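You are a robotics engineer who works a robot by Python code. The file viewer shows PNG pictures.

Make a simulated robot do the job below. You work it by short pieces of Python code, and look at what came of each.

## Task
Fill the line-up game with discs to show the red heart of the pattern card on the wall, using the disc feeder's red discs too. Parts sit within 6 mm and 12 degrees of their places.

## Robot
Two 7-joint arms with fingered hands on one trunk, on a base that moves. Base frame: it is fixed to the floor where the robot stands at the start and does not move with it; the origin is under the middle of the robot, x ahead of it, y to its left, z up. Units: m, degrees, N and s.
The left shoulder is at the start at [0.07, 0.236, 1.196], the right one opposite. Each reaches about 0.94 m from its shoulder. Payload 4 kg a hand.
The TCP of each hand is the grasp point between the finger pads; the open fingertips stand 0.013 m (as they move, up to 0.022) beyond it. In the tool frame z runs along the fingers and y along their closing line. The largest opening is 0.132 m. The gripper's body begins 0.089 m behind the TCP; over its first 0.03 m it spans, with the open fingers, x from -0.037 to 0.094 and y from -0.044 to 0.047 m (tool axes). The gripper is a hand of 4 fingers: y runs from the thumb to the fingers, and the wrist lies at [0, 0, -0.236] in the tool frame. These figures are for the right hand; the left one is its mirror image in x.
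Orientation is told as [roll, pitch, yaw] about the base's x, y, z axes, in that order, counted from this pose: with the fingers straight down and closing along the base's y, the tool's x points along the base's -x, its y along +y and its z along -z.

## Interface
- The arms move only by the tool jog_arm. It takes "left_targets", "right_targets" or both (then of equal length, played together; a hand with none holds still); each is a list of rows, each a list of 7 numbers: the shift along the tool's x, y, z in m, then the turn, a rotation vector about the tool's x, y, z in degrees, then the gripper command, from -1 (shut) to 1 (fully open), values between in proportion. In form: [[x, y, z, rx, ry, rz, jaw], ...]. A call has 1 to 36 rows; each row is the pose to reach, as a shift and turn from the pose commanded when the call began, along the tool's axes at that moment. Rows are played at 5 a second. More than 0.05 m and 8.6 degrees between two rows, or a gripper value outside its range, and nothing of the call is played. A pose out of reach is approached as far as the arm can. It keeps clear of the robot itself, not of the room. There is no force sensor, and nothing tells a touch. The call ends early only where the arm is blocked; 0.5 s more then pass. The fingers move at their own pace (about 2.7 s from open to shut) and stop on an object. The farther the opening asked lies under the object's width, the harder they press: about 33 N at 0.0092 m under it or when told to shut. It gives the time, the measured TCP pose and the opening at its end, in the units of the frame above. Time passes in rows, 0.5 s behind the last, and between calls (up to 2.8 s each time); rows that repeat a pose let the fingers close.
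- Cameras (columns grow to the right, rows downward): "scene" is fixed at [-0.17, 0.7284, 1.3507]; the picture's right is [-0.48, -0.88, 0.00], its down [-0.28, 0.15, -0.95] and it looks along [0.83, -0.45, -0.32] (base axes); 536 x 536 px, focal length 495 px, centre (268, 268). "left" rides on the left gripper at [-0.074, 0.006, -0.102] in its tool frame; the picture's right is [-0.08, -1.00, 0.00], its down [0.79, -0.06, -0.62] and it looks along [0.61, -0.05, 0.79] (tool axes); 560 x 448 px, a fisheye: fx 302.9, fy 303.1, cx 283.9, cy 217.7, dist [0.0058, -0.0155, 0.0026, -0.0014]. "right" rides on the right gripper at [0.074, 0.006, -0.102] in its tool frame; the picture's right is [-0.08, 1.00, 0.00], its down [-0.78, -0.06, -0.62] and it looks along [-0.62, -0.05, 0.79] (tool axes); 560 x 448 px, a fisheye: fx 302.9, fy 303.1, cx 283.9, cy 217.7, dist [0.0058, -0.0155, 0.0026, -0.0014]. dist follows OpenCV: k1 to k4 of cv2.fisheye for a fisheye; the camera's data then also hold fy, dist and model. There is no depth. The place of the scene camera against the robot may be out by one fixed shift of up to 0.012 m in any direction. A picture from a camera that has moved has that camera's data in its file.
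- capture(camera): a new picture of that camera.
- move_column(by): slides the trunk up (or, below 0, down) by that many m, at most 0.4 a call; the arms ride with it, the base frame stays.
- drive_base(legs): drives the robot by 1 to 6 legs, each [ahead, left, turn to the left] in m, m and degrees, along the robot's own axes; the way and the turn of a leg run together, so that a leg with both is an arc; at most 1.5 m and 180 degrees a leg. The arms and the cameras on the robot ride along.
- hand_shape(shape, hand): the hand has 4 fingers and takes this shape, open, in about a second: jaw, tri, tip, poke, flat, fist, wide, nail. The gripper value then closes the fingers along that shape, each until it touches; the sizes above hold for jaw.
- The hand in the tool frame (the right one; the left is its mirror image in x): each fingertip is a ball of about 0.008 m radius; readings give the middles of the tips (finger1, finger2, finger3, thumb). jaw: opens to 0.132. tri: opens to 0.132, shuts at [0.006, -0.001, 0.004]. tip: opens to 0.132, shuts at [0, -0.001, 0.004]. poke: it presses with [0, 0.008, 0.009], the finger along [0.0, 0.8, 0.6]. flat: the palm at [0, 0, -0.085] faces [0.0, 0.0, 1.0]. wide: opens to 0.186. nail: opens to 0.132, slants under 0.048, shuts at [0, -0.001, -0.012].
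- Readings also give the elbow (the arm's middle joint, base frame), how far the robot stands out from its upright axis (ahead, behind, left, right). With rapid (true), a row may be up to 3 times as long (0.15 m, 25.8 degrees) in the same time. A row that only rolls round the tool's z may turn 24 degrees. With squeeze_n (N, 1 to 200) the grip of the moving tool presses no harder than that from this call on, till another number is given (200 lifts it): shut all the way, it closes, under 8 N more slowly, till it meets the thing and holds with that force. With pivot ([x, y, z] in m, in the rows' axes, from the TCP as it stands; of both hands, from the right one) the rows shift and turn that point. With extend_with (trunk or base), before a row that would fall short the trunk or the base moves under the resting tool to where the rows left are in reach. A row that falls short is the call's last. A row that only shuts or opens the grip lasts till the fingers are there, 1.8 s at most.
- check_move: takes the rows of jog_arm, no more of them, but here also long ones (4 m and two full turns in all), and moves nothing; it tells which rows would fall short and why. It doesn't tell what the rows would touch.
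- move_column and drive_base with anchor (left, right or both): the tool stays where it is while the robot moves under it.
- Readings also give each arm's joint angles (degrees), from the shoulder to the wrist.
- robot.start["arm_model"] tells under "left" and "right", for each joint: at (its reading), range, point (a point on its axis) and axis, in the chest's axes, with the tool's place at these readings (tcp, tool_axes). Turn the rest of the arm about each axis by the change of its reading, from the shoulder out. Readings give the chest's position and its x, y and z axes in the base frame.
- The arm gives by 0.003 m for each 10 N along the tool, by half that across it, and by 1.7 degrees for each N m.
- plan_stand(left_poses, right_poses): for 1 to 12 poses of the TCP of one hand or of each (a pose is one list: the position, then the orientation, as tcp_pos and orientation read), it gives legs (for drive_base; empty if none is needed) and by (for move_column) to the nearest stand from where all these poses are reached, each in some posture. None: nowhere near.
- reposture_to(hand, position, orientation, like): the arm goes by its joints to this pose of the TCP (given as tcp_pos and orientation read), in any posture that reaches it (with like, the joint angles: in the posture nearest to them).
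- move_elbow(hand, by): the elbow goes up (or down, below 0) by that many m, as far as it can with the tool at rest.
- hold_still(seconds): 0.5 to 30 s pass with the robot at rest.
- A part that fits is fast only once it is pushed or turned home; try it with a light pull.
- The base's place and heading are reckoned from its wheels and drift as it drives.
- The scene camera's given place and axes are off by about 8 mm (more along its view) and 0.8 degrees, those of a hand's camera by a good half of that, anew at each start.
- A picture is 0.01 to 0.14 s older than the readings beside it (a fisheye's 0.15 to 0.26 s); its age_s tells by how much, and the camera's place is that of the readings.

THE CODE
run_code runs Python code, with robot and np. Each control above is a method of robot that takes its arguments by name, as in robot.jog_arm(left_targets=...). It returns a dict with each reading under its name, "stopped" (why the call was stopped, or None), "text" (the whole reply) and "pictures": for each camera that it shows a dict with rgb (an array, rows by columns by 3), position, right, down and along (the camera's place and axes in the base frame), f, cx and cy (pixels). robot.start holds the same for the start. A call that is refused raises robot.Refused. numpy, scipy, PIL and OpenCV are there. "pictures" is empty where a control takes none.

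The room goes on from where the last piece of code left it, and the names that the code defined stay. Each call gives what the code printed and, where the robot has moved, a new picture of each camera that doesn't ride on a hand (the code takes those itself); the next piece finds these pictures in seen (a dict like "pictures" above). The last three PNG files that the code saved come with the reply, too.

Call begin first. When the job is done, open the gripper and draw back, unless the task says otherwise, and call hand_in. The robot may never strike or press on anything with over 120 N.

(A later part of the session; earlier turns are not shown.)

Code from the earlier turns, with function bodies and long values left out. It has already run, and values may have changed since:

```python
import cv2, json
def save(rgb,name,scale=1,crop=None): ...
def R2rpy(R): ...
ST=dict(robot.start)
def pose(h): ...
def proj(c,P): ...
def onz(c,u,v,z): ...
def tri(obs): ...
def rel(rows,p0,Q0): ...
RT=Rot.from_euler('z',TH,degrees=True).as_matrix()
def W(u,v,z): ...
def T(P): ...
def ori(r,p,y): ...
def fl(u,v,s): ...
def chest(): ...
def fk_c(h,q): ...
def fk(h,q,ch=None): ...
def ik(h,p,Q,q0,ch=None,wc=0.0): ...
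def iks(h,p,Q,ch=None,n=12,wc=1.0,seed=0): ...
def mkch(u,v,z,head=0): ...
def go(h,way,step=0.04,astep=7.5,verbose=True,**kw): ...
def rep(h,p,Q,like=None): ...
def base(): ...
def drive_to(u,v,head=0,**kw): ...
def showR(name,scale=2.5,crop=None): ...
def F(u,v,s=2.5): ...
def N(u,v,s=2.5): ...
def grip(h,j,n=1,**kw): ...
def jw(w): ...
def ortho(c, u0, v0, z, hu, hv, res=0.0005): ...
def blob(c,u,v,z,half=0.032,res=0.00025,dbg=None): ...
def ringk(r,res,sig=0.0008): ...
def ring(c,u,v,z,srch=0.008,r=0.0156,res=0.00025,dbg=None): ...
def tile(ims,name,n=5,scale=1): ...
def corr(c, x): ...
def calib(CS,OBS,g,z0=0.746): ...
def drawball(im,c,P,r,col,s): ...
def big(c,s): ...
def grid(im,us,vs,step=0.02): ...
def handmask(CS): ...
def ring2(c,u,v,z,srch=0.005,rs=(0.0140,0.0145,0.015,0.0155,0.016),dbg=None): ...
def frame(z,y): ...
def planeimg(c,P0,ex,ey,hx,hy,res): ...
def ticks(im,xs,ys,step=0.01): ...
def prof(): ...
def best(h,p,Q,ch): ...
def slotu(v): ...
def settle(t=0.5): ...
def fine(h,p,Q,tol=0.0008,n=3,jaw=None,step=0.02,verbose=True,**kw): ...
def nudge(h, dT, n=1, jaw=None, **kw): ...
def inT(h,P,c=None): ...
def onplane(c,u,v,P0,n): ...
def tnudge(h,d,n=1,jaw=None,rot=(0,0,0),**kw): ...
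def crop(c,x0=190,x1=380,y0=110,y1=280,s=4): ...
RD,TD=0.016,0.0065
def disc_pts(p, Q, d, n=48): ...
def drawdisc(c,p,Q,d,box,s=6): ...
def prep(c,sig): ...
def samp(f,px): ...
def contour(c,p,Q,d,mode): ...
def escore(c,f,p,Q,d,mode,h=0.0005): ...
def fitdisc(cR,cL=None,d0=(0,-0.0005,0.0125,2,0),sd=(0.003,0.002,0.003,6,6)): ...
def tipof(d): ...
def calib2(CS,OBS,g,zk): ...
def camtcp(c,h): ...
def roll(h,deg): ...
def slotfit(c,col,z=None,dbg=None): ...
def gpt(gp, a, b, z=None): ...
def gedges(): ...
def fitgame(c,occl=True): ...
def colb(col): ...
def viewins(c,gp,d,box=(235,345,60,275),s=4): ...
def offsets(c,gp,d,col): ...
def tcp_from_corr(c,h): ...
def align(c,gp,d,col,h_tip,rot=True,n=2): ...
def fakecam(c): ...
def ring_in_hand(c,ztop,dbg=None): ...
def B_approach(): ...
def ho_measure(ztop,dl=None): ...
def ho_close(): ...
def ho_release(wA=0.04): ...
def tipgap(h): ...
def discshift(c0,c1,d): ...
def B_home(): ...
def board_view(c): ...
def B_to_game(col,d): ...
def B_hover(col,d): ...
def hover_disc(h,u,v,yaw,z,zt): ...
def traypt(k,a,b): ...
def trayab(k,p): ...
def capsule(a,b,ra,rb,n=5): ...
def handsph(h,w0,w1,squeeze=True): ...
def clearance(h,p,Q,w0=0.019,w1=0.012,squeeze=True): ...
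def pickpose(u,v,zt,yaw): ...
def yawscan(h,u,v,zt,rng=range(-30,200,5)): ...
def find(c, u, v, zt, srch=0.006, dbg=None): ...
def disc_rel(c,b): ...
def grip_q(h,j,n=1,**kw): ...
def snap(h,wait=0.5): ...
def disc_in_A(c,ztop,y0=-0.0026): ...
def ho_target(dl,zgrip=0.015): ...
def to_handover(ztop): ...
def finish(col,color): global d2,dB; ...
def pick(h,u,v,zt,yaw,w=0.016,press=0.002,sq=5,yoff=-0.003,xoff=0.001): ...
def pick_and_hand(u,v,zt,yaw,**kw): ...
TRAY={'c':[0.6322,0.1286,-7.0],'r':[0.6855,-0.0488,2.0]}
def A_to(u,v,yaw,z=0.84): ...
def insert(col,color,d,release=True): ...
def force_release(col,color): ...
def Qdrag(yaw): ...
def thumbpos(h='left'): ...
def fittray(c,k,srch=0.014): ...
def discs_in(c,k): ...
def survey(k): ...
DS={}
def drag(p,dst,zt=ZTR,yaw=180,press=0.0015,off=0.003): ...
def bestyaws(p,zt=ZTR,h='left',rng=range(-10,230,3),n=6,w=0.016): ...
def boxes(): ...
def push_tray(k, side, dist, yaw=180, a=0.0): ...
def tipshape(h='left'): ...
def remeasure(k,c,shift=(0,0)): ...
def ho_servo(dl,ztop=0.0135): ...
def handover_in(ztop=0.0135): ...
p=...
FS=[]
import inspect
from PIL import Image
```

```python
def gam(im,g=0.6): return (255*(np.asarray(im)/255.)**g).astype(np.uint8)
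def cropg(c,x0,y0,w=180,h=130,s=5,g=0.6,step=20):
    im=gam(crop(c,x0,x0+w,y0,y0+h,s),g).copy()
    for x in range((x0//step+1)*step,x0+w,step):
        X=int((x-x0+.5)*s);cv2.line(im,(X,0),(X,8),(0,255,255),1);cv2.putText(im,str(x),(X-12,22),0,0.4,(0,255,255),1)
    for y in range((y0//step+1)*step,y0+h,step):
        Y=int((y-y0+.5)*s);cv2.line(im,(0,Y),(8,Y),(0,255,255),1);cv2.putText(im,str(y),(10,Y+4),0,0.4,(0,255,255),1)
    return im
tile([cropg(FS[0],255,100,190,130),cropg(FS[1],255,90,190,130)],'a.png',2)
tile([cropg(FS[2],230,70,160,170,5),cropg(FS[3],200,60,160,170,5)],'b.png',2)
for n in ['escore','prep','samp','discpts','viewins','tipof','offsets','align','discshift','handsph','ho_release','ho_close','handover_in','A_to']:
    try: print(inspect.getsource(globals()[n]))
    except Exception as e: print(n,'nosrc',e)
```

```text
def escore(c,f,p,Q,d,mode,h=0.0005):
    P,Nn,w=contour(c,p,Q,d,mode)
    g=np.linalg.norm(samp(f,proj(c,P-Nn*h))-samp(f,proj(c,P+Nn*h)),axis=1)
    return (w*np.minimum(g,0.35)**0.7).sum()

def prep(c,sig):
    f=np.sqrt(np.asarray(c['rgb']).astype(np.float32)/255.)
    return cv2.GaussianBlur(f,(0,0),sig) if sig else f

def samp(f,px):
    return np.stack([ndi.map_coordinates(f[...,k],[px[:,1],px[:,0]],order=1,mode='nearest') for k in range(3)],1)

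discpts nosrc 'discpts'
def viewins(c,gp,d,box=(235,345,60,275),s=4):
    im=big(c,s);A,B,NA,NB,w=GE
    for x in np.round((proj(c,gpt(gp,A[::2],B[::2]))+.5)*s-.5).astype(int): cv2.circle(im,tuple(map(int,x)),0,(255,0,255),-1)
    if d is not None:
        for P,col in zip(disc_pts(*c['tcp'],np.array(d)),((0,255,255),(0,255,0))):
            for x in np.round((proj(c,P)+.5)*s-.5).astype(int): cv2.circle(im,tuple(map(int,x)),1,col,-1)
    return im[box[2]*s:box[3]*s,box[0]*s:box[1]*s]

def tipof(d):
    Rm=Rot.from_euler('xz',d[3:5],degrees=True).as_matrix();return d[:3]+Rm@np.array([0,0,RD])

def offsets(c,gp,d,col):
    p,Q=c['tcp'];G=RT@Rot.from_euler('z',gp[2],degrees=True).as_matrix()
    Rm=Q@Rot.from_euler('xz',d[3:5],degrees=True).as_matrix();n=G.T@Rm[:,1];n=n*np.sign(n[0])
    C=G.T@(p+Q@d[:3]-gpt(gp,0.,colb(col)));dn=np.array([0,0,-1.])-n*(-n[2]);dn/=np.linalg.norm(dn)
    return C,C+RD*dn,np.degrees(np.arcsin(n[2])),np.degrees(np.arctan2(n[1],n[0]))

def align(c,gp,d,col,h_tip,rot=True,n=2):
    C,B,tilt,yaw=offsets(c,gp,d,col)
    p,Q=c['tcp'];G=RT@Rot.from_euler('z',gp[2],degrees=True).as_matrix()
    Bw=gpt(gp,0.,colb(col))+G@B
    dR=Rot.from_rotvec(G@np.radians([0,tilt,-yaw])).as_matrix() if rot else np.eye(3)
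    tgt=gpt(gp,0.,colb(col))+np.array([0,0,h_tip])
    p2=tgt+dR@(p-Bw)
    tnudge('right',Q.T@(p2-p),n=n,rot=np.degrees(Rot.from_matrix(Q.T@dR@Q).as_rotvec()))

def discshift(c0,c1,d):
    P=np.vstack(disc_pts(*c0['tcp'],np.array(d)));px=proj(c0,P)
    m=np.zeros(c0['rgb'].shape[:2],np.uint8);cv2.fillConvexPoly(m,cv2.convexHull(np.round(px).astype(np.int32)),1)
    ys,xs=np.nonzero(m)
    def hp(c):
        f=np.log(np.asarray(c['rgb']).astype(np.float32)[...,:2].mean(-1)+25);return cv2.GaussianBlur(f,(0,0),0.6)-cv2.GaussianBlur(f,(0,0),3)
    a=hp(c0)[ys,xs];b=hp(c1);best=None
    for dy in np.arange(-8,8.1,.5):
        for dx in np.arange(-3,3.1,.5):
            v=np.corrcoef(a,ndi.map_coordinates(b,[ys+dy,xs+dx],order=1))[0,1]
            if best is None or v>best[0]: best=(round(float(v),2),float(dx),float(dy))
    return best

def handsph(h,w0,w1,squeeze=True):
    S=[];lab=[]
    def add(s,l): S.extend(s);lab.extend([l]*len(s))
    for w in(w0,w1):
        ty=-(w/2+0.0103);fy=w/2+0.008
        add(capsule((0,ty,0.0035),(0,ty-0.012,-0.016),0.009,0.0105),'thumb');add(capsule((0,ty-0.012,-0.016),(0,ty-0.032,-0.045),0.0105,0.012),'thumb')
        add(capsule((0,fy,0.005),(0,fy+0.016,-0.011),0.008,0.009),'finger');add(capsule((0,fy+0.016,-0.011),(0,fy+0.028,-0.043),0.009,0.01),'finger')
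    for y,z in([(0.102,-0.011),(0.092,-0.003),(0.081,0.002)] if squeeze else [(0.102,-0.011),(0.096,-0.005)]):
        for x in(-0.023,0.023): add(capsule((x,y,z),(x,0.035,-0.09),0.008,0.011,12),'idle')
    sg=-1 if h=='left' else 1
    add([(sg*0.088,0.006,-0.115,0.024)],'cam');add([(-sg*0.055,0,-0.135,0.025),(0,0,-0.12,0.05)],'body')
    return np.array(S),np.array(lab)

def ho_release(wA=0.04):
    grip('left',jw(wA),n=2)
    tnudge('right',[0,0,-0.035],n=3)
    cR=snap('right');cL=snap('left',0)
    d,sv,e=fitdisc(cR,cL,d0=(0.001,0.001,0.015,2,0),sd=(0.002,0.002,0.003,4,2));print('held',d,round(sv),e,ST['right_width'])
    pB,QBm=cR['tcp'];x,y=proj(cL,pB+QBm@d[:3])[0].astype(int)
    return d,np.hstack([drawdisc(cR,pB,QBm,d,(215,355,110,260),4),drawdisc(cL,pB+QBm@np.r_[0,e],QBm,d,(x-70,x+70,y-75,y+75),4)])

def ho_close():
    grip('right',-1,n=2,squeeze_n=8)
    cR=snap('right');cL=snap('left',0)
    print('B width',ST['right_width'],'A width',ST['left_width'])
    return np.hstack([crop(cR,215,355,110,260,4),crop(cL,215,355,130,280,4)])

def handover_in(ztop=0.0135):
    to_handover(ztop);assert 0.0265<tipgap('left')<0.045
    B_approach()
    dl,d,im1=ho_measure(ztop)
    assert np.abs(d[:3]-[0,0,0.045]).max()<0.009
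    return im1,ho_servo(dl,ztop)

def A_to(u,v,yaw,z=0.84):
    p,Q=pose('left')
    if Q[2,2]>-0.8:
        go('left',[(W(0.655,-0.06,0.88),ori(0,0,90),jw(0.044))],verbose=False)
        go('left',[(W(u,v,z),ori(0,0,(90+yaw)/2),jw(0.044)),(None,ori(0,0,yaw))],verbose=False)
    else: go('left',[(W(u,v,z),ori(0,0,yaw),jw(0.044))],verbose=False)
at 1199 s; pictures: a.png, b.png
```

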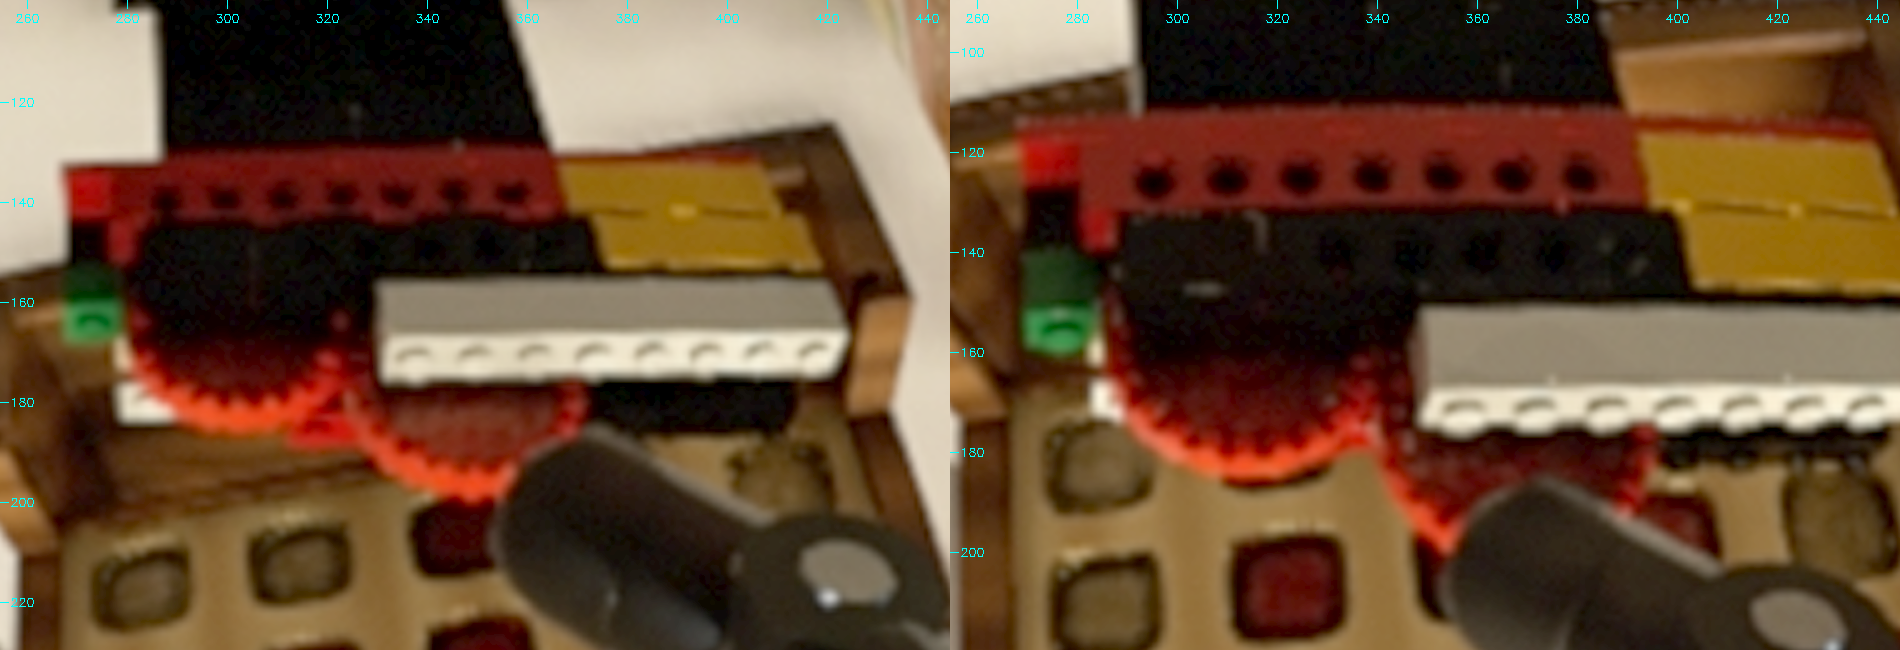

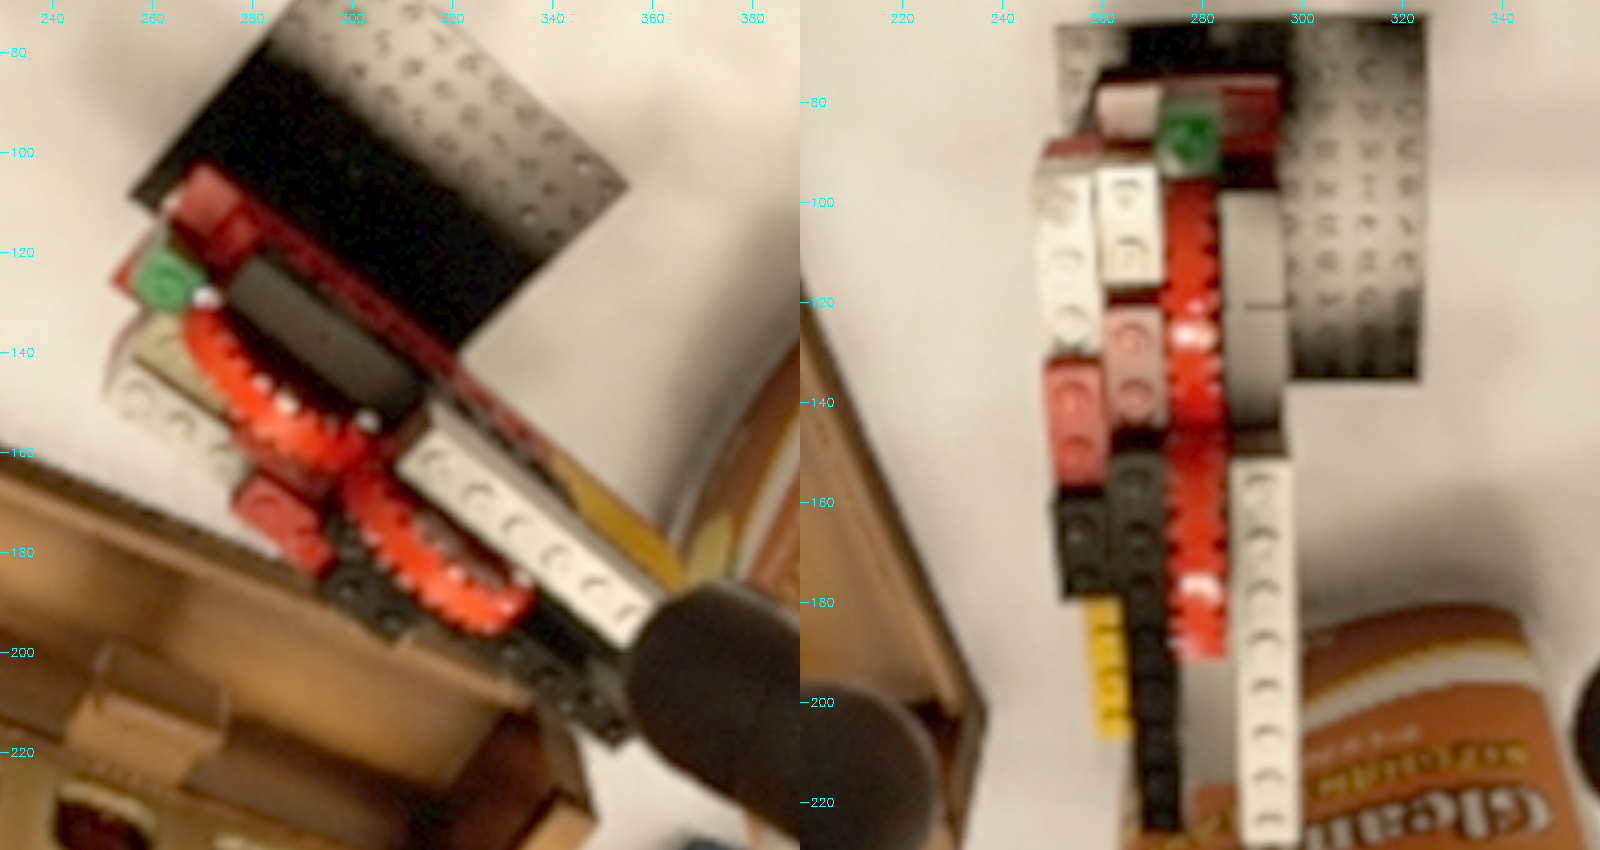

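```python
off=[(255,100,0),(255,90,950),(230,70,0),(200,60,800)]
def ob(i,X,Y): x0,y0,dx=off[i];return (FS[i],x0+(X-dx+.5)/5-.5,y0+(Y+.5)/5-.5)
feat={'w1':[(0,414,366),(1,1464,420),(2,436,464),(3,1262,486)],
'w4':[(0,594,363),(1,1682,417),(2,558,562),(3,1266,646)],
'w8':[(0,818,360),(3,1268,830)],
'green':[(0,92,326),(1,1058,336),(2,166,284),(3,1188,146)],
'wcornerFront':[(0,384,334),(1,1427,388),(2,428,425),(3,1290,458)],
'wcornerBack':[(0,386,382),(1,1422,430),(2,398,464),(3,1232,458)],
'tileFrontR':[(2,256,254),(3,1279,192)],
'tileBackR':[(2,228,294),(3,1224,194)],
'tileFrontL':[(2,424,378),(3,1284,428)],
'redback1':[(2,266,512),(3,1072,404)],
'whiteback1':[(2,140,402),(3,1066,205)],
'whiteback3':[(2,232,466),(3,1070,328)],
}
FP={}
for k,v in feat.items():
    P,r=tri([ob(*x) for x in v]);FP[k]=T(P);print(k,T(P),r)
d=FP['w8']-FP['w1'];print(np.degrees(np.arctan2(d[0],d[1])),np.linalg.norm(d))
```

```text
w1 [ 0.8082 -0.422   0.8661] [0.0006, 0.0016, 0.0004, 0.0018]
w4 [ 0.8142 -0.3983  0.8662] [0.0007, 0.0018, 0.0005, 0.0017]
w8 [ 0.8221 -0.3675  0.8661] [0.0007, 0.0007]
green [ 0.8058 -0.4648  0.8506] [0.0002, 0.0009, 0.0004, 0.0011]
wcornerFront [ 0.8039 -0.4249  0.864 ] [0.0002, 0.0012, 0.0008, 0.0011]
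wcornerBack [ 0.811  -0.4265  0.8655] [0.0009, 0.0015, 0.0003, 0.002]
tileFrontR [ 0.7959 -0.4563  0.8522] [0.0007, 0.0007]
tileBackR [ 0.8028 -0.4576  0.8523] [0.0011, 0.0011]
tileFrontL [ 0.8035 -0.4251  0.8516] [0.0007, 0.0007]
redback1 [ 0.8285 -0.439   0.8603] [0.0004, 0.0004]
whiteback1 [ 0.8217 -0.4627  0.8557] [0.0013, 0.0013]
whiteback3 [ 0.8274 -0.4456  0.8522] [0.0012, 0.0012]
14.244334809981595 0.056284779507959896
at 1199 s; pictures: none, as the robot has not moved
```

```python
th=np.radians(14.0);FA=W(np.sin(th),np.cos(th),0);FB=W(np.cos(th),-np.sin(th),0);FO=W(0.8082,-0.422,0);EZ=np.array([0,0,1.])
def FW(a,b,z): return FO+a*FA+b*FB+z*EZ
def FT(P): P=np.asarray(P)-FO;return np.round(np.array([P@FA,P@FB,P[2]]),4)
for k,v in FP.items(): print(k,FT(W(*v)))
ims=[]
for i,b in((0,0.0048),(1,0.0048),(2,0.008)):
    im,xs,ys=planeimg(FS[i],FW(0,b,0.86),-FA,-EZ,0.055,0.035,0.00018);ims.append(ticks(gam(im),xs,ys))
tile(ims,'a.png',3)
# back row by rays meeting the known b
for name,(X,Y),b in (('backwhite1',(1128,192),0.016),('backwhite2',(1130,256),0.016),('backred1',(1134,342),0.016),('backred2',(1136,402),0.016),('backblack1',(1138,482),0.016)):
    c,x,y=ob(3,X,Y)
    print(name,[FT(onz(c,x,y,z)) for z in (0.845,0.85,0.855,0.86)])
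ims=[]
for z in (0.848,0.852,0.856,0.86):
  row=[]
  for i in (2,3):
    im,xs,ys=planeimg(FS[i],FW(-0.005,0.012,z),-FA,-FB,0.045,0.022,0.0002);ims.append(ticks(gam(im),xs,ys))
tile(ims,'b.png',2)
```

```text
w1 [-0.      0.      0.8661]
w4 [0.0245 0.0001 0.8662]
w8 [0.0563 0.0003 0.8661]
green [-0.0421  0.008   0.8506]
wcornerFront [-0.0039 -0.0034  0.864 ]
wcornerBack [-0.0037  0.0038  0.8655]
tileFrontR [-0.0363 -0.0036  0.8522]
tileBackR [-0.0359  0.0033  0.8523]
tileFrontL [-0.0041 -0.0038  0.8516]
redback1 [-0.0116  0.0238  0.8603]
whiteback1 [-0.0362  0.023   0.8557]
whiteback3 [-0.0183  0.0243  0.8522]
backwhite1 [array([-0.0358,  0.0158,  0.845 ]), array([-0.0372,  0.0153,  0.85  ]), array([-0.0386,  0.0149,  0.855 ]), array([-0.04  ,  0.0145,  0.86  ])]
backwhite2 [array([-0.0267,  0.0161,  0.845 ]), array([-0.0284,  0.0157,  0.85  ]), array([-0.03  ,  0.0152,  0.855 ]), array([-0.0317,  0.0148,  0.86  ])]
backred1 [array([-0.0142,  0.0164,  0.845 ]), array([-0.0162,  0.016 ,  0.85  ]), array([-0.0182,  0.0155,  0.855 ]), array([-0.0201,  0.0151,  0.86  ])]
backred2 [array([-0.0052,  0.0167,  0.845 ]), array([-0.0074,  0.0163,  0.85  ]), array([-0.0096,  0.0159,  0.855 ]), array([-0.0118,  0.0154,  0.86  ])]
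backblack1 [array([0.0074, 0.0173, 0.845 ]), array([0.0049, 0.0169, 0.85  ]), array([0.0024, 0.0164, 0.855 ]), array([-0.0001,  0.016 ,  0.86  ])]
at 1199 s; pictures: a.png, b.png
```

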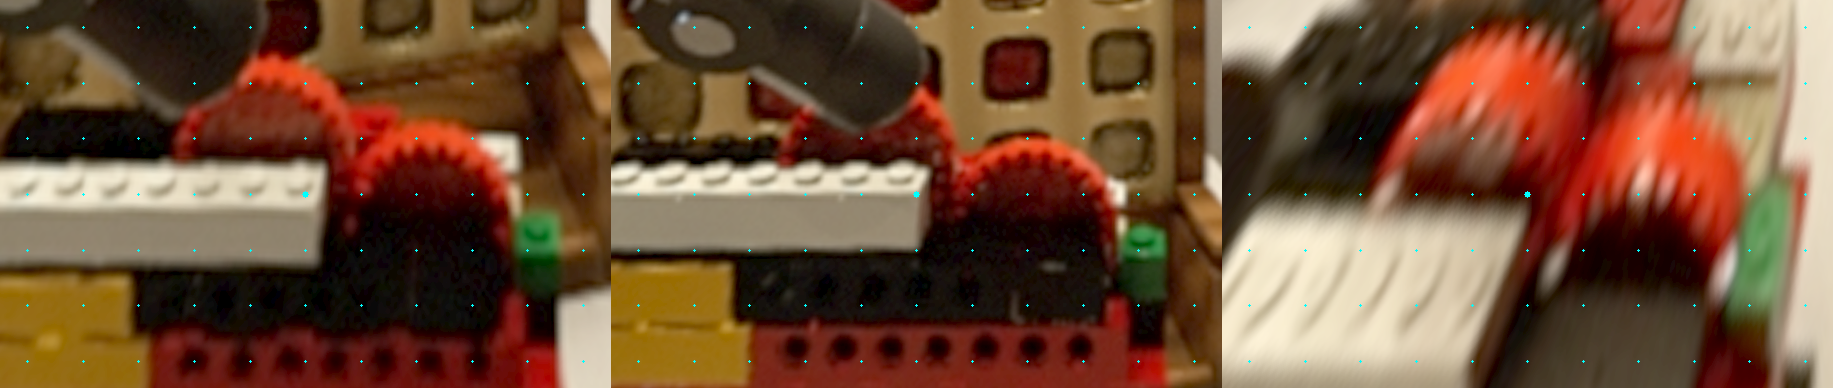

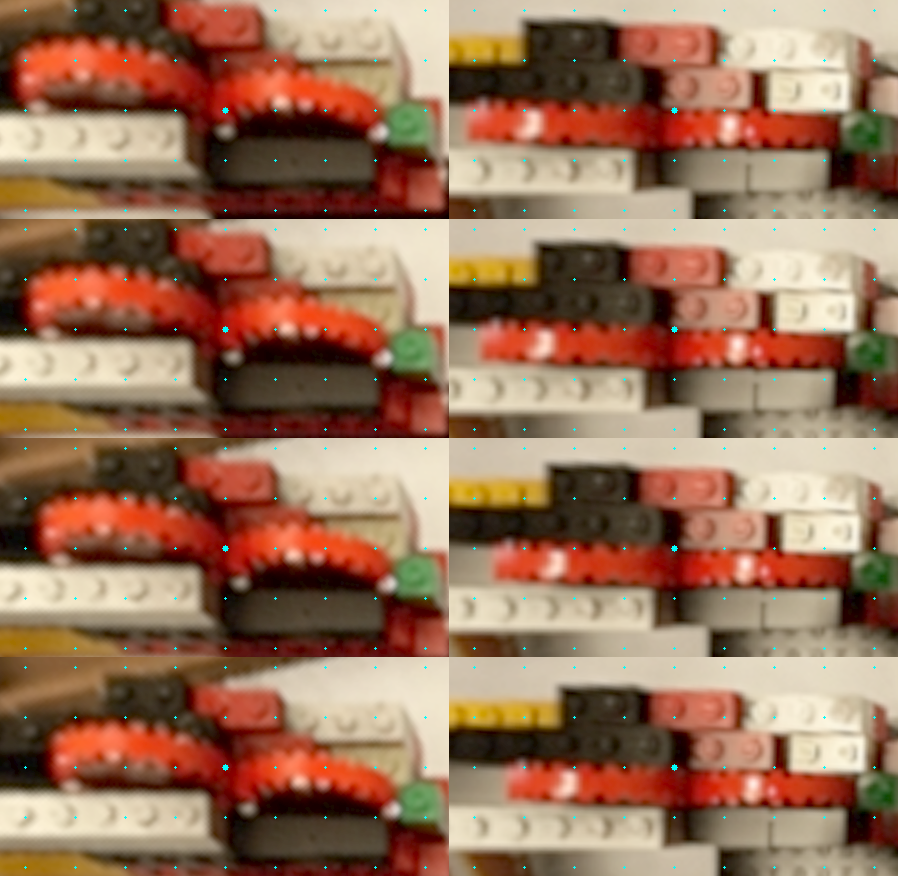

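```python
QF=ori(0,0,76)
print(np.round(QF[:,1]@FB,3),np.round(QF[:,0]@FA,3))
go('right',[(FW(-0.05,0.007,0.925),QF,jw(0.03))],squeeze_n=8)
FS.append(snap('right'))
go('right',[(FW(-0.024,0.007,0.897),QF,jw(0.03))])
FS.append(snap('right'))
print(ST['right_fingertips'])
def rect(a0,a1,b0,b1,z,n=None):
    L=[((a0,b0),(a1,b0),(0,-1)),((a1,b0),(a1,b1),(1,0)),((a1,b1),(a0,b1),(0,1)),((a0,b1),(a0,b0),(-1,0))];P=[];Nn=[]
    for p,q,nn in L:
        k=max(2,int(np.hypot(p[0]-q[0],p[1]-q[1])/0.0012))
        for t in (np.arange(k)+.5)/k: P.append([p[0]+t*(q[0]-p[0]),p[1]+t*(q[1]-p[1]),z]);Nn.append([*nn,0])
    return np.array(P),np.array(Nn,float)
RECTS={'w':(-0.004,0.06,-0.004,0.004,0.8645),'tile':(-0.036,-0.004,-0.004,0.004,0.8517),'green':(-0.046,-0.038,0.004,0.012,0.8485),'ored':(-0.016,0.0,0.020,0.028,0.858),'owhite':(-0.040,-0.016,0.020,0.028,0.8505),'ired':(-0.020,-0.004,0.012,0.020,0.8485)}
FM=np.array([FA,FB,EZ]).T
def fw(P,s=(0,0,0)): return FO+(np.asarray(P)+np.asarray(s))@FM.T
def drawfeed(c,s=(0,0,0),discs=((-0.0215,0.008,0.8525),(0.008,0.008,0.863)),box=(225,345,60,250),S=4,rects=True):
    im=gam(big(c,S),0.7).copy()
    if rects:
      for k,r in RECTS.items():
        for x in np.round((proj(c,fw(rect(*r)[0],s))+.5)*S-.5).astype(int): cv2.circle(im,tuple(map(int,x)),1,(255,0,255),-1)
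    t=np.radians(np.linspace(-10,190,40))
    for d in discs:
        for db,col in((-0.00325,(0,255,255)),(0.00325,(0,255,0))):
            P=np.stack([d[0]+RD*np.cos(t),d[1]+db+0*t,d[2]+RD*np.sin(t)],1)
            for x in np.round((proj(c,fw(P,s))+.5)*S-.5).astype(int): cv2.circle(im,tuple(map(int,x)),1,col,-1)
    return im[box[2]*S:box[3]*S,box[0]*S:box[1]*S]
tile([drawfeed(c,box=(230,340,70,270)) for c in FS[3:]]+[gam(crop(FS[-1],230,340,70,270,4),0.7)],'a.png',4)
tile([drawfeed(FS[0],box=(255,405,100,220)),drawfeed(FS[1],box=(255,405,100,220)),drawfeed(FS[2],box=(235,385,95,215))],'b.png',3)
```

```text
-1.0 -1.0
right T [ 0.8026 -0.4743  0.9237] [-0.2 -0.1 75.8] err [-0.3 -2.1 -1.3] 0.3 w 0.0331 q [  98   42 -125  101  -59    0  -19] t 1200.1
right T [ 0.8075 -0.4455  0.8971] [ 0.2  0.1 76. ] err [-1.7  1.4  0.1] 0.2 w 0.0315 q [  94   37 -125   97  -58    0  -18] t 1201.5
[[0.0229, 0.1009, -0.0103], [0.0, 0.0233, 0.0054], [-0.0227, 0.1023, -0.0115], [-0.0001, -0.0251, 0.0039]]
at 1202 s; pictures: scene, a.png, b.png
```

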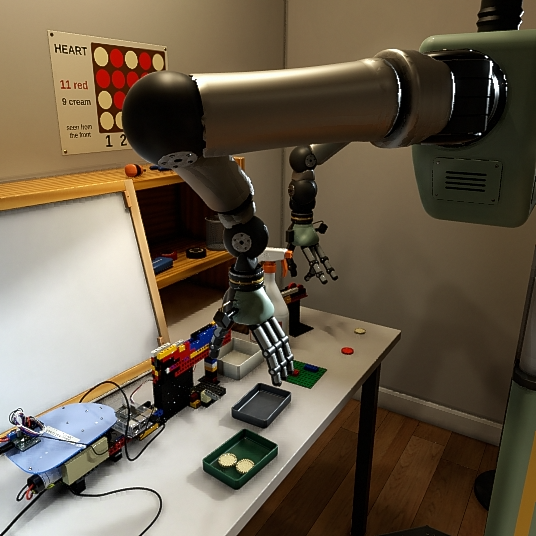

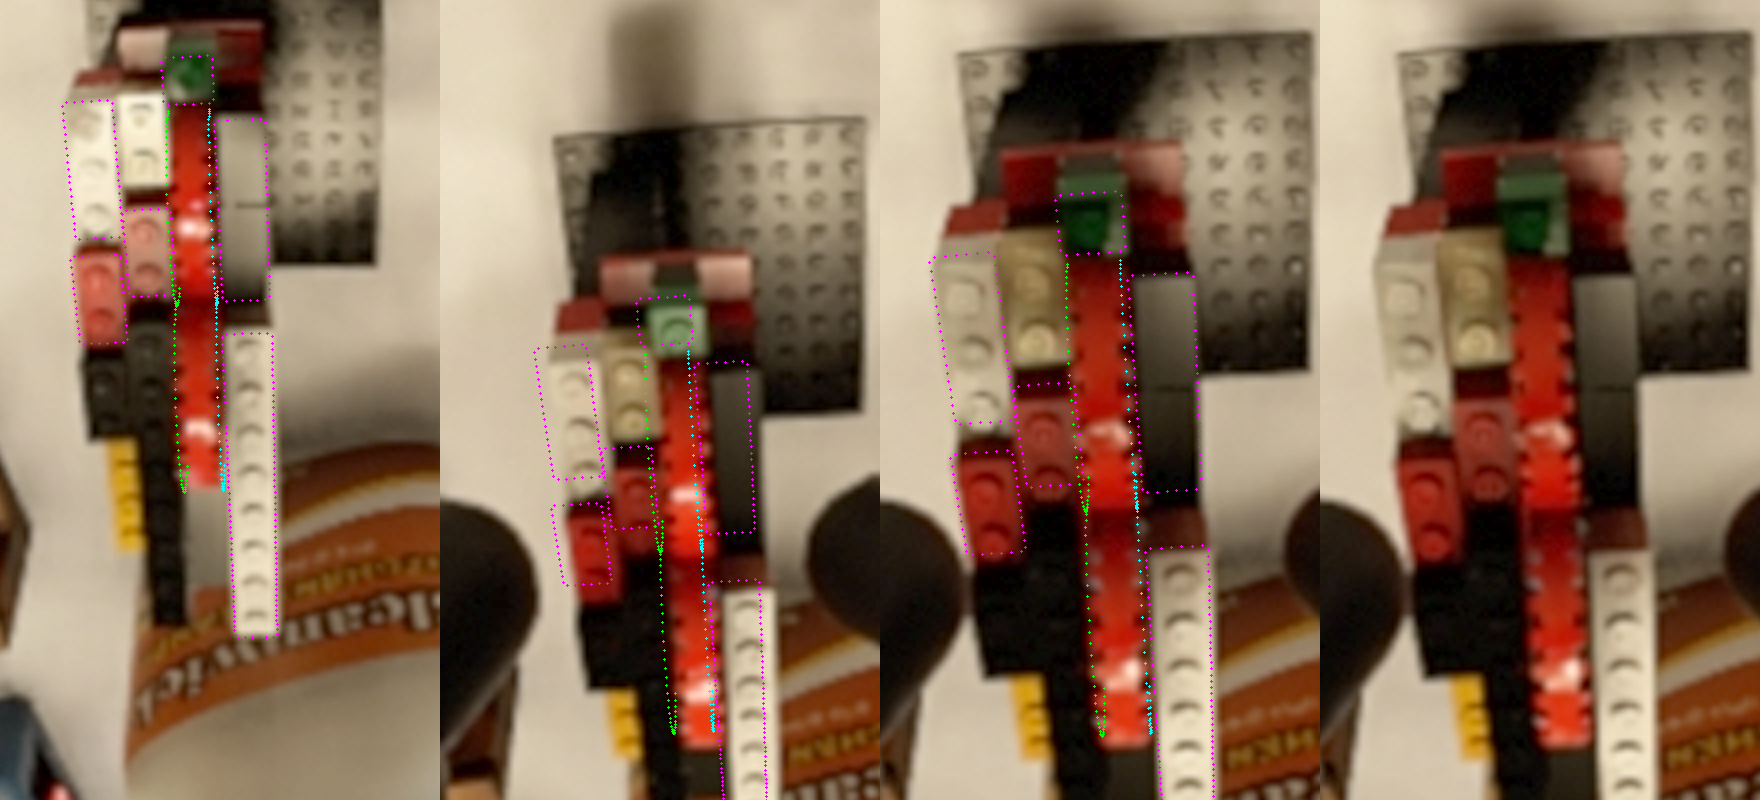

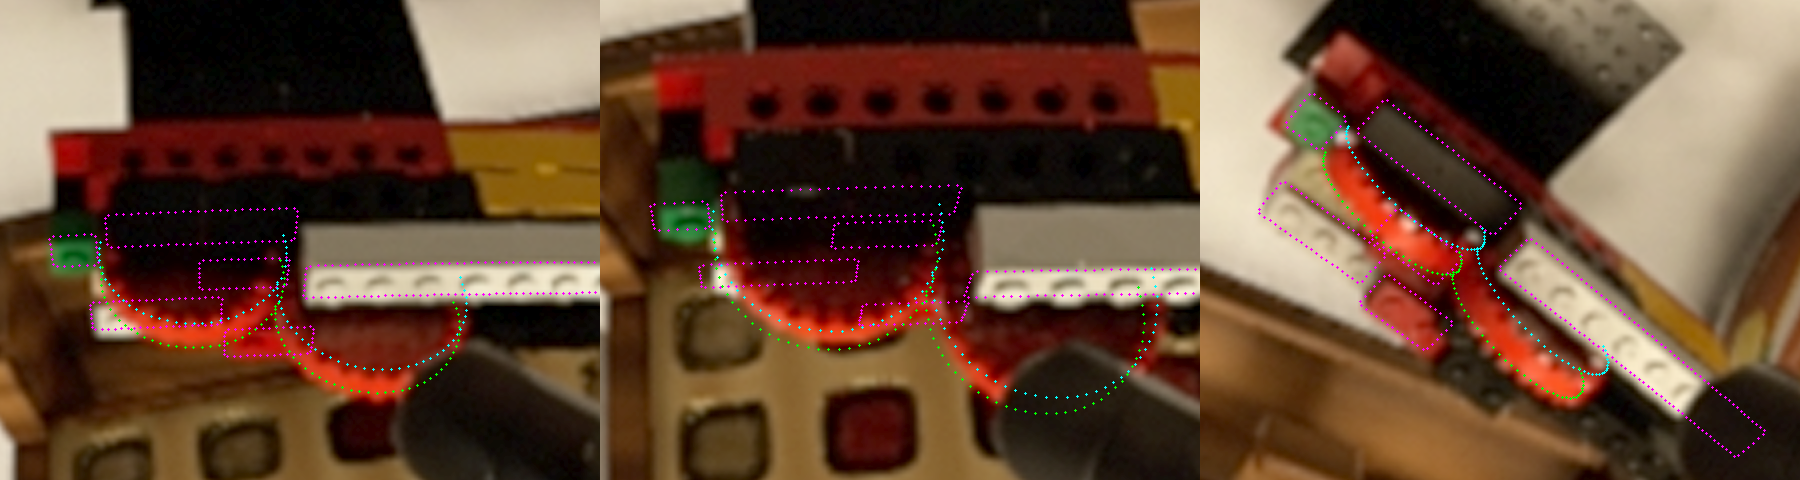

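```python
def feedmodel(disc=(-0.0215,0.008,0.8525)):
    P=[];Nn=[];w=[]
    for k,wt in (('w',1),('tile',1),('owhite',0.7),('green',0.7),('ored',0.7)):
        p,n=rect(*RECTS[k]);m=p[:,0]<0.03
        P.append(p[m]);Nn.append(n[m]);w.append(np.full(m.sum(),wt))
    t=np.radians(np.linspace(70,190,30))
    for s in(-1,1):
        P.append(np.stack([disc[0]+RD*np.cos(t),disc[1]+s*0.00325+0*t,disc[2]+RD*np.sin(t)],1));Nn.append(np.tile([0,s,0.],(len(t),1)));w.append(np.full(len(t),1.0))
    return np.vstack(P),np.vstack(Nn),np.concatenate(w)
def fitfeed(c,ymax=None):
    P,Nn,w=feedmodel();f=prep(c,0.8);best=None
    if ymax is not None:
        m=proj(c,fw(P))[:,1]<ymax;P,Nn,w=P[m],Nn[m],w[m]
    def sc(s):
        g=np.linalg.norm(samp(f,proj(c,fw(P-Nn*0.0006,s)))-samp(f,proj(c,fw(P+Nn*0.0006,s))),axis=1);return (w*np.minimum(g,0.35)**0.7).sum()
    s=max(((a,b,0) for a in np.arange(-0.004,0.0041,0.0004) for b in np.arange(-0.003,0.0031,0.0003)),key=sc)
    return np.array(s),sc(s)
def feedrel(c,s): # TCP in the feeder's own frame
    return FT(c['tcp'][0])-s
for c in FS[3:]:
    s,v=fitfeed(c);print(s,round(v,1),feedrel(c,s))
c=FS[-1];s,v=fitfeed(c);r=feedrel(c,s)
def fnudge(d,n=1,**kw):
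    Q=pose('right')[1];tnudge('right',Q.T@(FM@np.array(d)),n=n,**kw)
grip_q('right',jw(0.013),n=2)
fnudge([-0.0245-r[0],0.007-r[1],0.8855-r[2]],n=3)
c=snap('right');s,v=fitfeed(c,185);r=feedrel(c,s);print(s,v,r,ST['right_fingertips'],R2rpy(RT.T@c['tcp'][1]))
tile([drawfeed(c,s,box=(215,355,90,270)),gam(crop(c,215,355,90,270,4),0.7)],'a.png',2)
```

```text
[-0.0004 -0.      0.    ] 90.1 [-0.0184  0.0016  0.9498]
[ 0.0024 -0.0021  0.    ] 98.2 [-0.0526  0.008   0.9245]
[ 0.0008 -0.0003  0.    ] 98.4 [-0.0247  0.0069  0.8984]
[ 0.0004 -0.      0.    ] 40.58160793557762 [-0.0234  0.0072  0.8838] [[0.0239, 0.1017, -0.0121], [-0.0007, 0.0142, 0.0047], [-0.0228, 0.1013, -0.0112], [-0.0005, -0.0165, 0.0033]] [ 0.2082  0.0673 76.1908]
at 1205 s; pictures: scene, a.png
```

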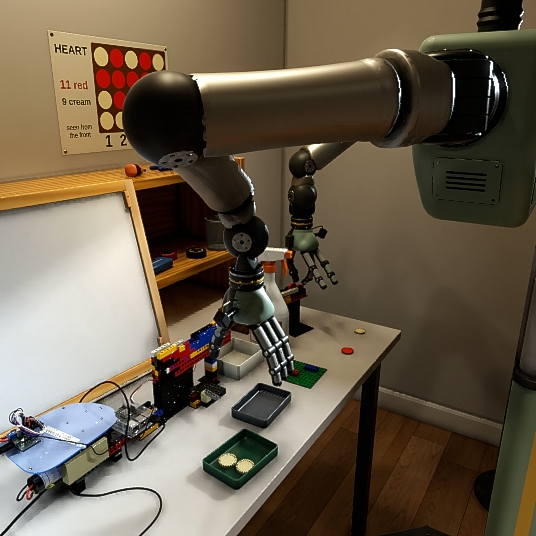

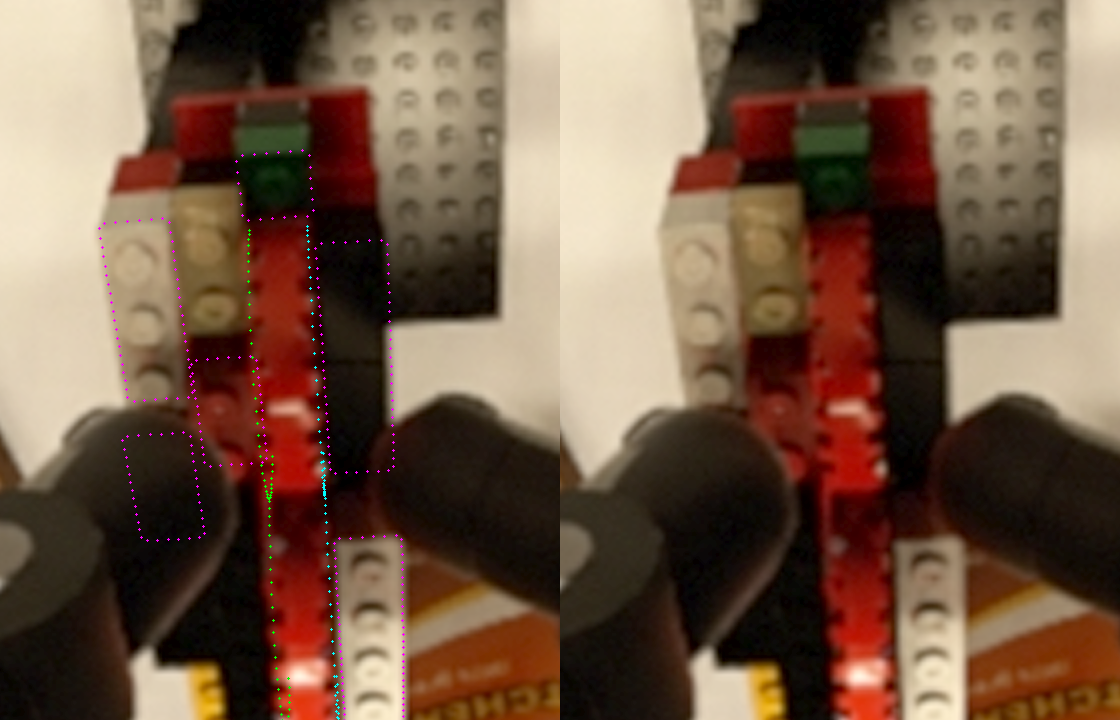

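```python
p,Q=c['tcp']
for px in ((274.3,211),(309.5,208)):
    print(Q.T@(onplane(c,*px,p+Q[:,2]*0.004,Q[:,2])-p))
fnudge([-0.0245-r[0],0.0082-r[1],0.875-r[2]],n=3)
c1=snap('right');s,v=fitfeed(c1,170);r=feedrel(c1,s);print(s,v,r,pose('right')[0][2])
tile([drawfeed(c1,s,box=(215,355,90,270)),gam(crop(c1,215,355,90,270,4),0.7)],'a.png',2)
```

```text
[ 0.0009 -0.0055  0.004 ]
[0.0013 0.0082 0.004 ]
[ 0.0008 -0.0003  0.    ] 16.40105253458023 [-0.0253  0.0085  0.8752] 0.8759
at 1207 s; pictures: scene, a.png
```

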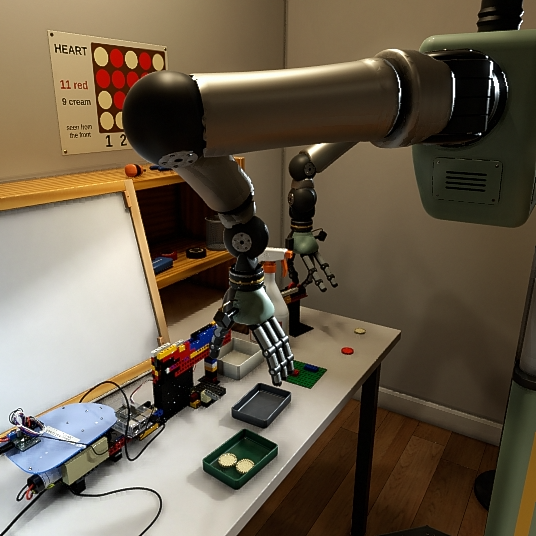

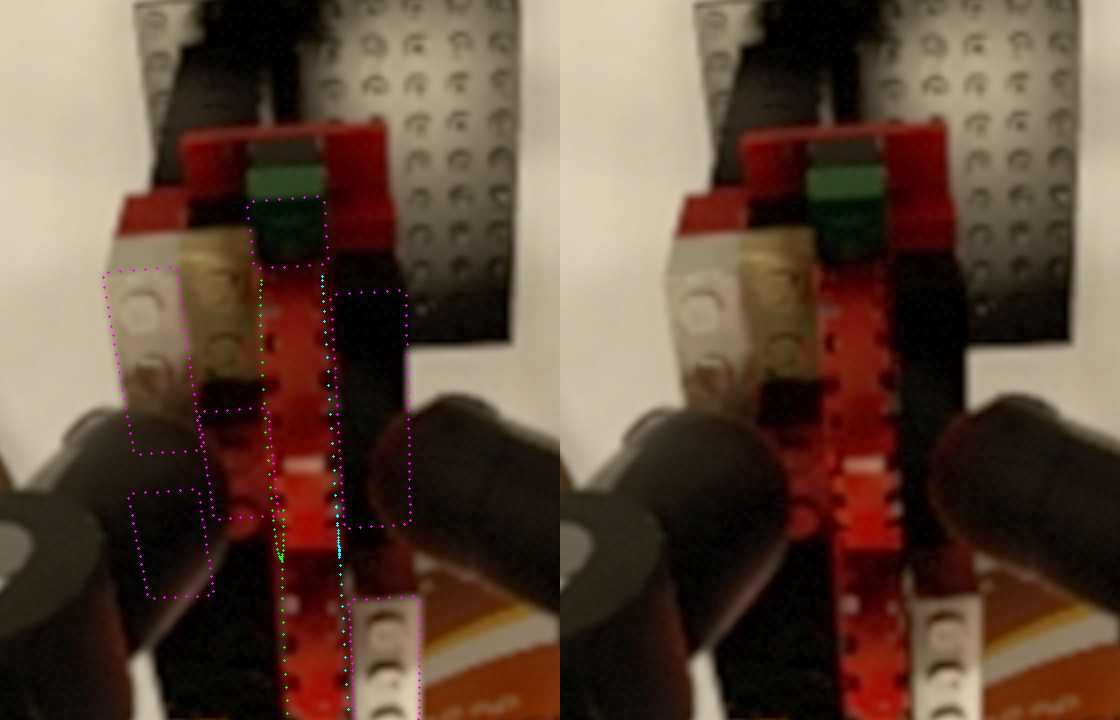

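```python
fnudge([0.0005,-0.0005,0.8682-(r[2]+pose('right')[0][2])/2],n=4)
c2=snap('right');s,v=fitfeed(c2,175);r=feedrel(c2,s);print(s,v,r,pose('right')[0][2],ST['right_fingertips'])
tile([drawfeed(c2,s,box=(215,355,90,270)),gam(crop(c2,215,355,90,270,4),0.7)],'a.png',2)
```

```text
[ 0.0008 -0.      0.    ] 16.352112592756747 [-0.0245  0.0071  0.8691] 0.8688 [[0.0239, 0.1017, -0.0121], [-0.0007, 0.0142, 0.0047], [-0.0228, 0.1013, -0.0112], [-0.0005, -0.0165, 0.0033]]
at 1208 s; pictures: scene, a.png
```

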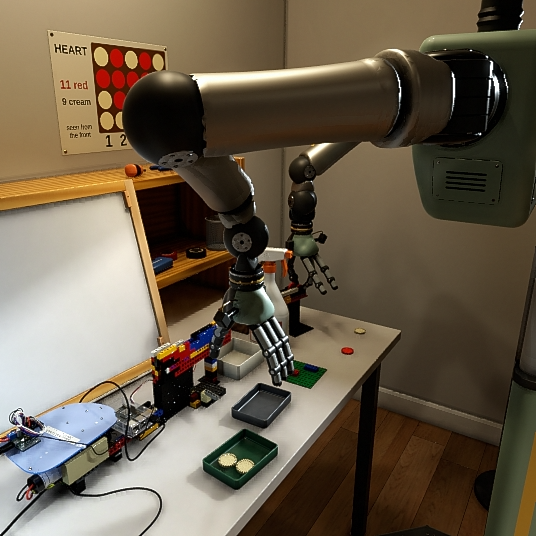

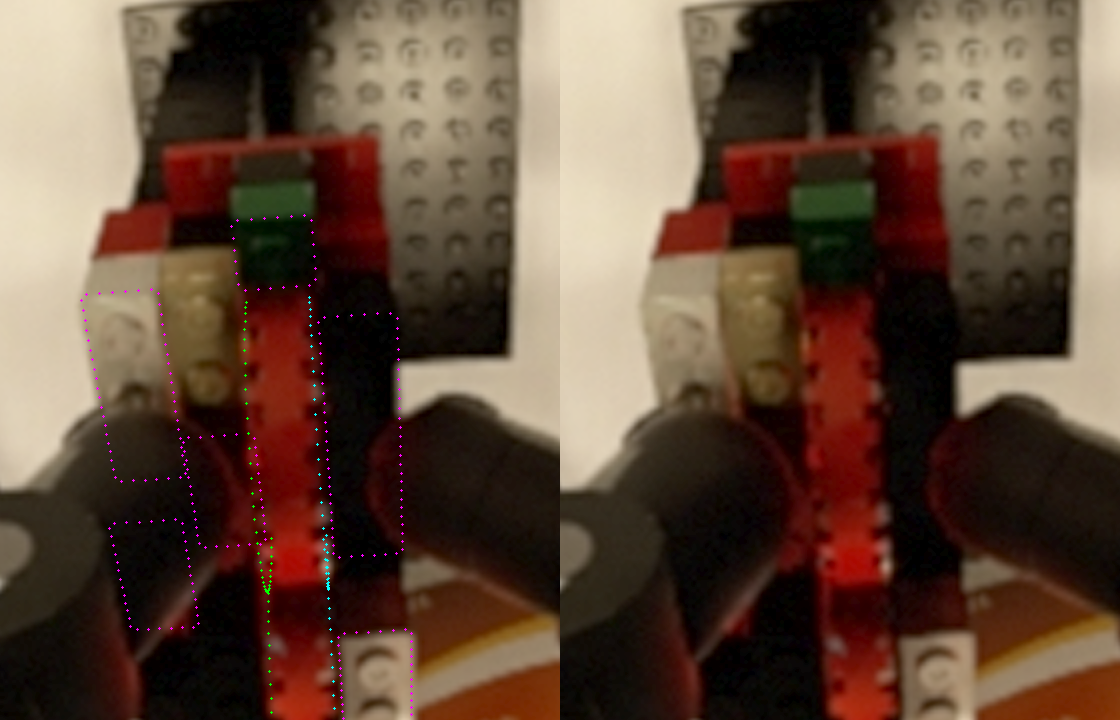

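```python
fnudge([0.0003,0.0009,-0.0017],n=2)
c3=snap('right');s,v=fitfeed(c3,175);r=feedrel(c3,s);print(s,v,r,pose('right')[0][2],ST['right_fingertips'])
grip('right',-1,n=2,squeeze_n=8)
c4=snap('right');print(ST['right_width'],tipgap('right'),ST['right_fingertips'])
tile([gam(crop(x,215,355,90,270,4),0.7) for x in (c3,c4)],'a.png',2)
```

```text
[0.0028 0.0006 0.    ] 19.80331343635917 [-0.0245  0.0078  0.8682] 0.867 [[0.0239, 0.1017, -0.0121], [-0.0007, 0.0142, 0.0047], [-0.0228, 0.1013, -0.0112], [-0.0005, -0.0165, 0.0033]]
grip -1 0.0048 [[0.0234, 0.0961, -0.0074], [0.0007, 0.0097, 0.0054], [-0.0238, 0.0935, -0.0046], [0.0, -0.0101, 0.0026]] None
0.0051 0.019799999999999998 [[0.0231, 0.0848, 0.0011], [0.0007, 0.0097, 0.0054], [-0.0235, 0.0825, 0.0023], [0.0, -0.0101, 0.0026]]
at 1211 s; pictures: scene, a.png
```

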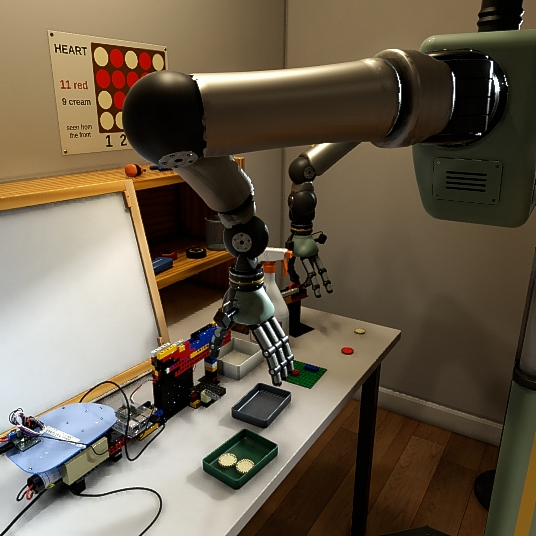

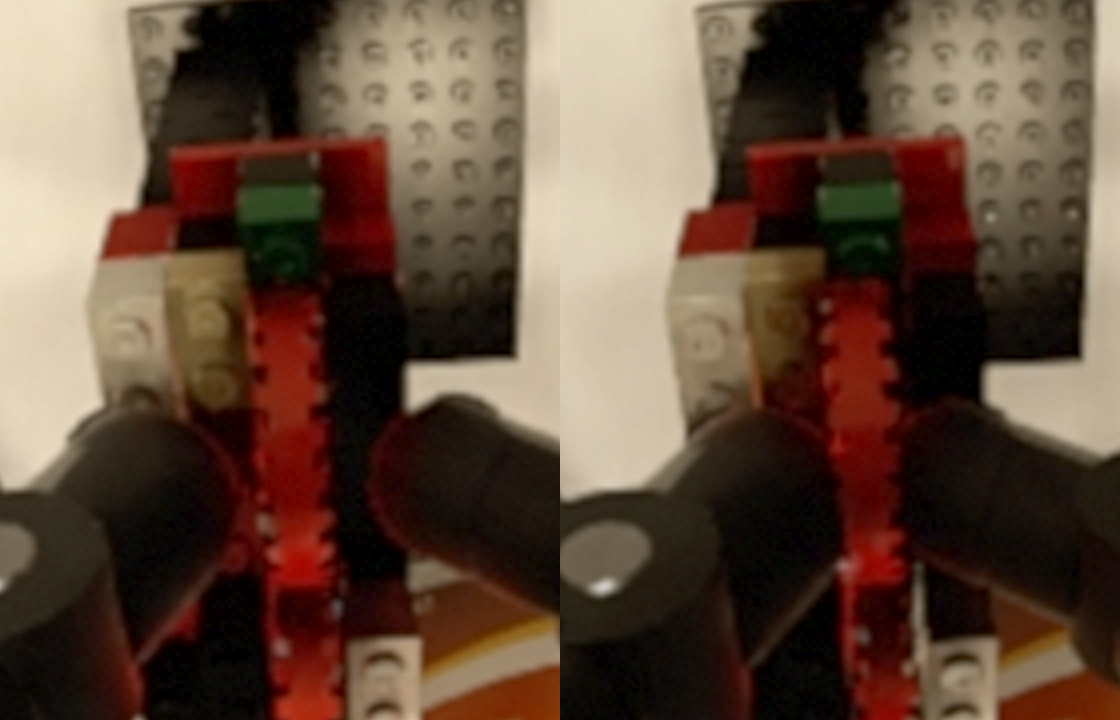

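```python
fnudge([-0.001,-0.0005,0.008],n=6)
c5=snap('right');print(ST['right_width'],tipgap('right'));s,v=fitfeed(c5,175);print(s,v,feedrel(c5,s))
tile([drawfeed(c5,box=(215,355,90,270),discs=()),gam(crop(c5,215,355,90,270,4),0.7)],'a.png',2)
```

```text
0.0051 0.019799999999999998
[ 0.0004 -0.0009  0.    ] 18.524250058084725 [-0.025   0.0089  0.8742]
at 1213 s; pictures: scene, a.png
```

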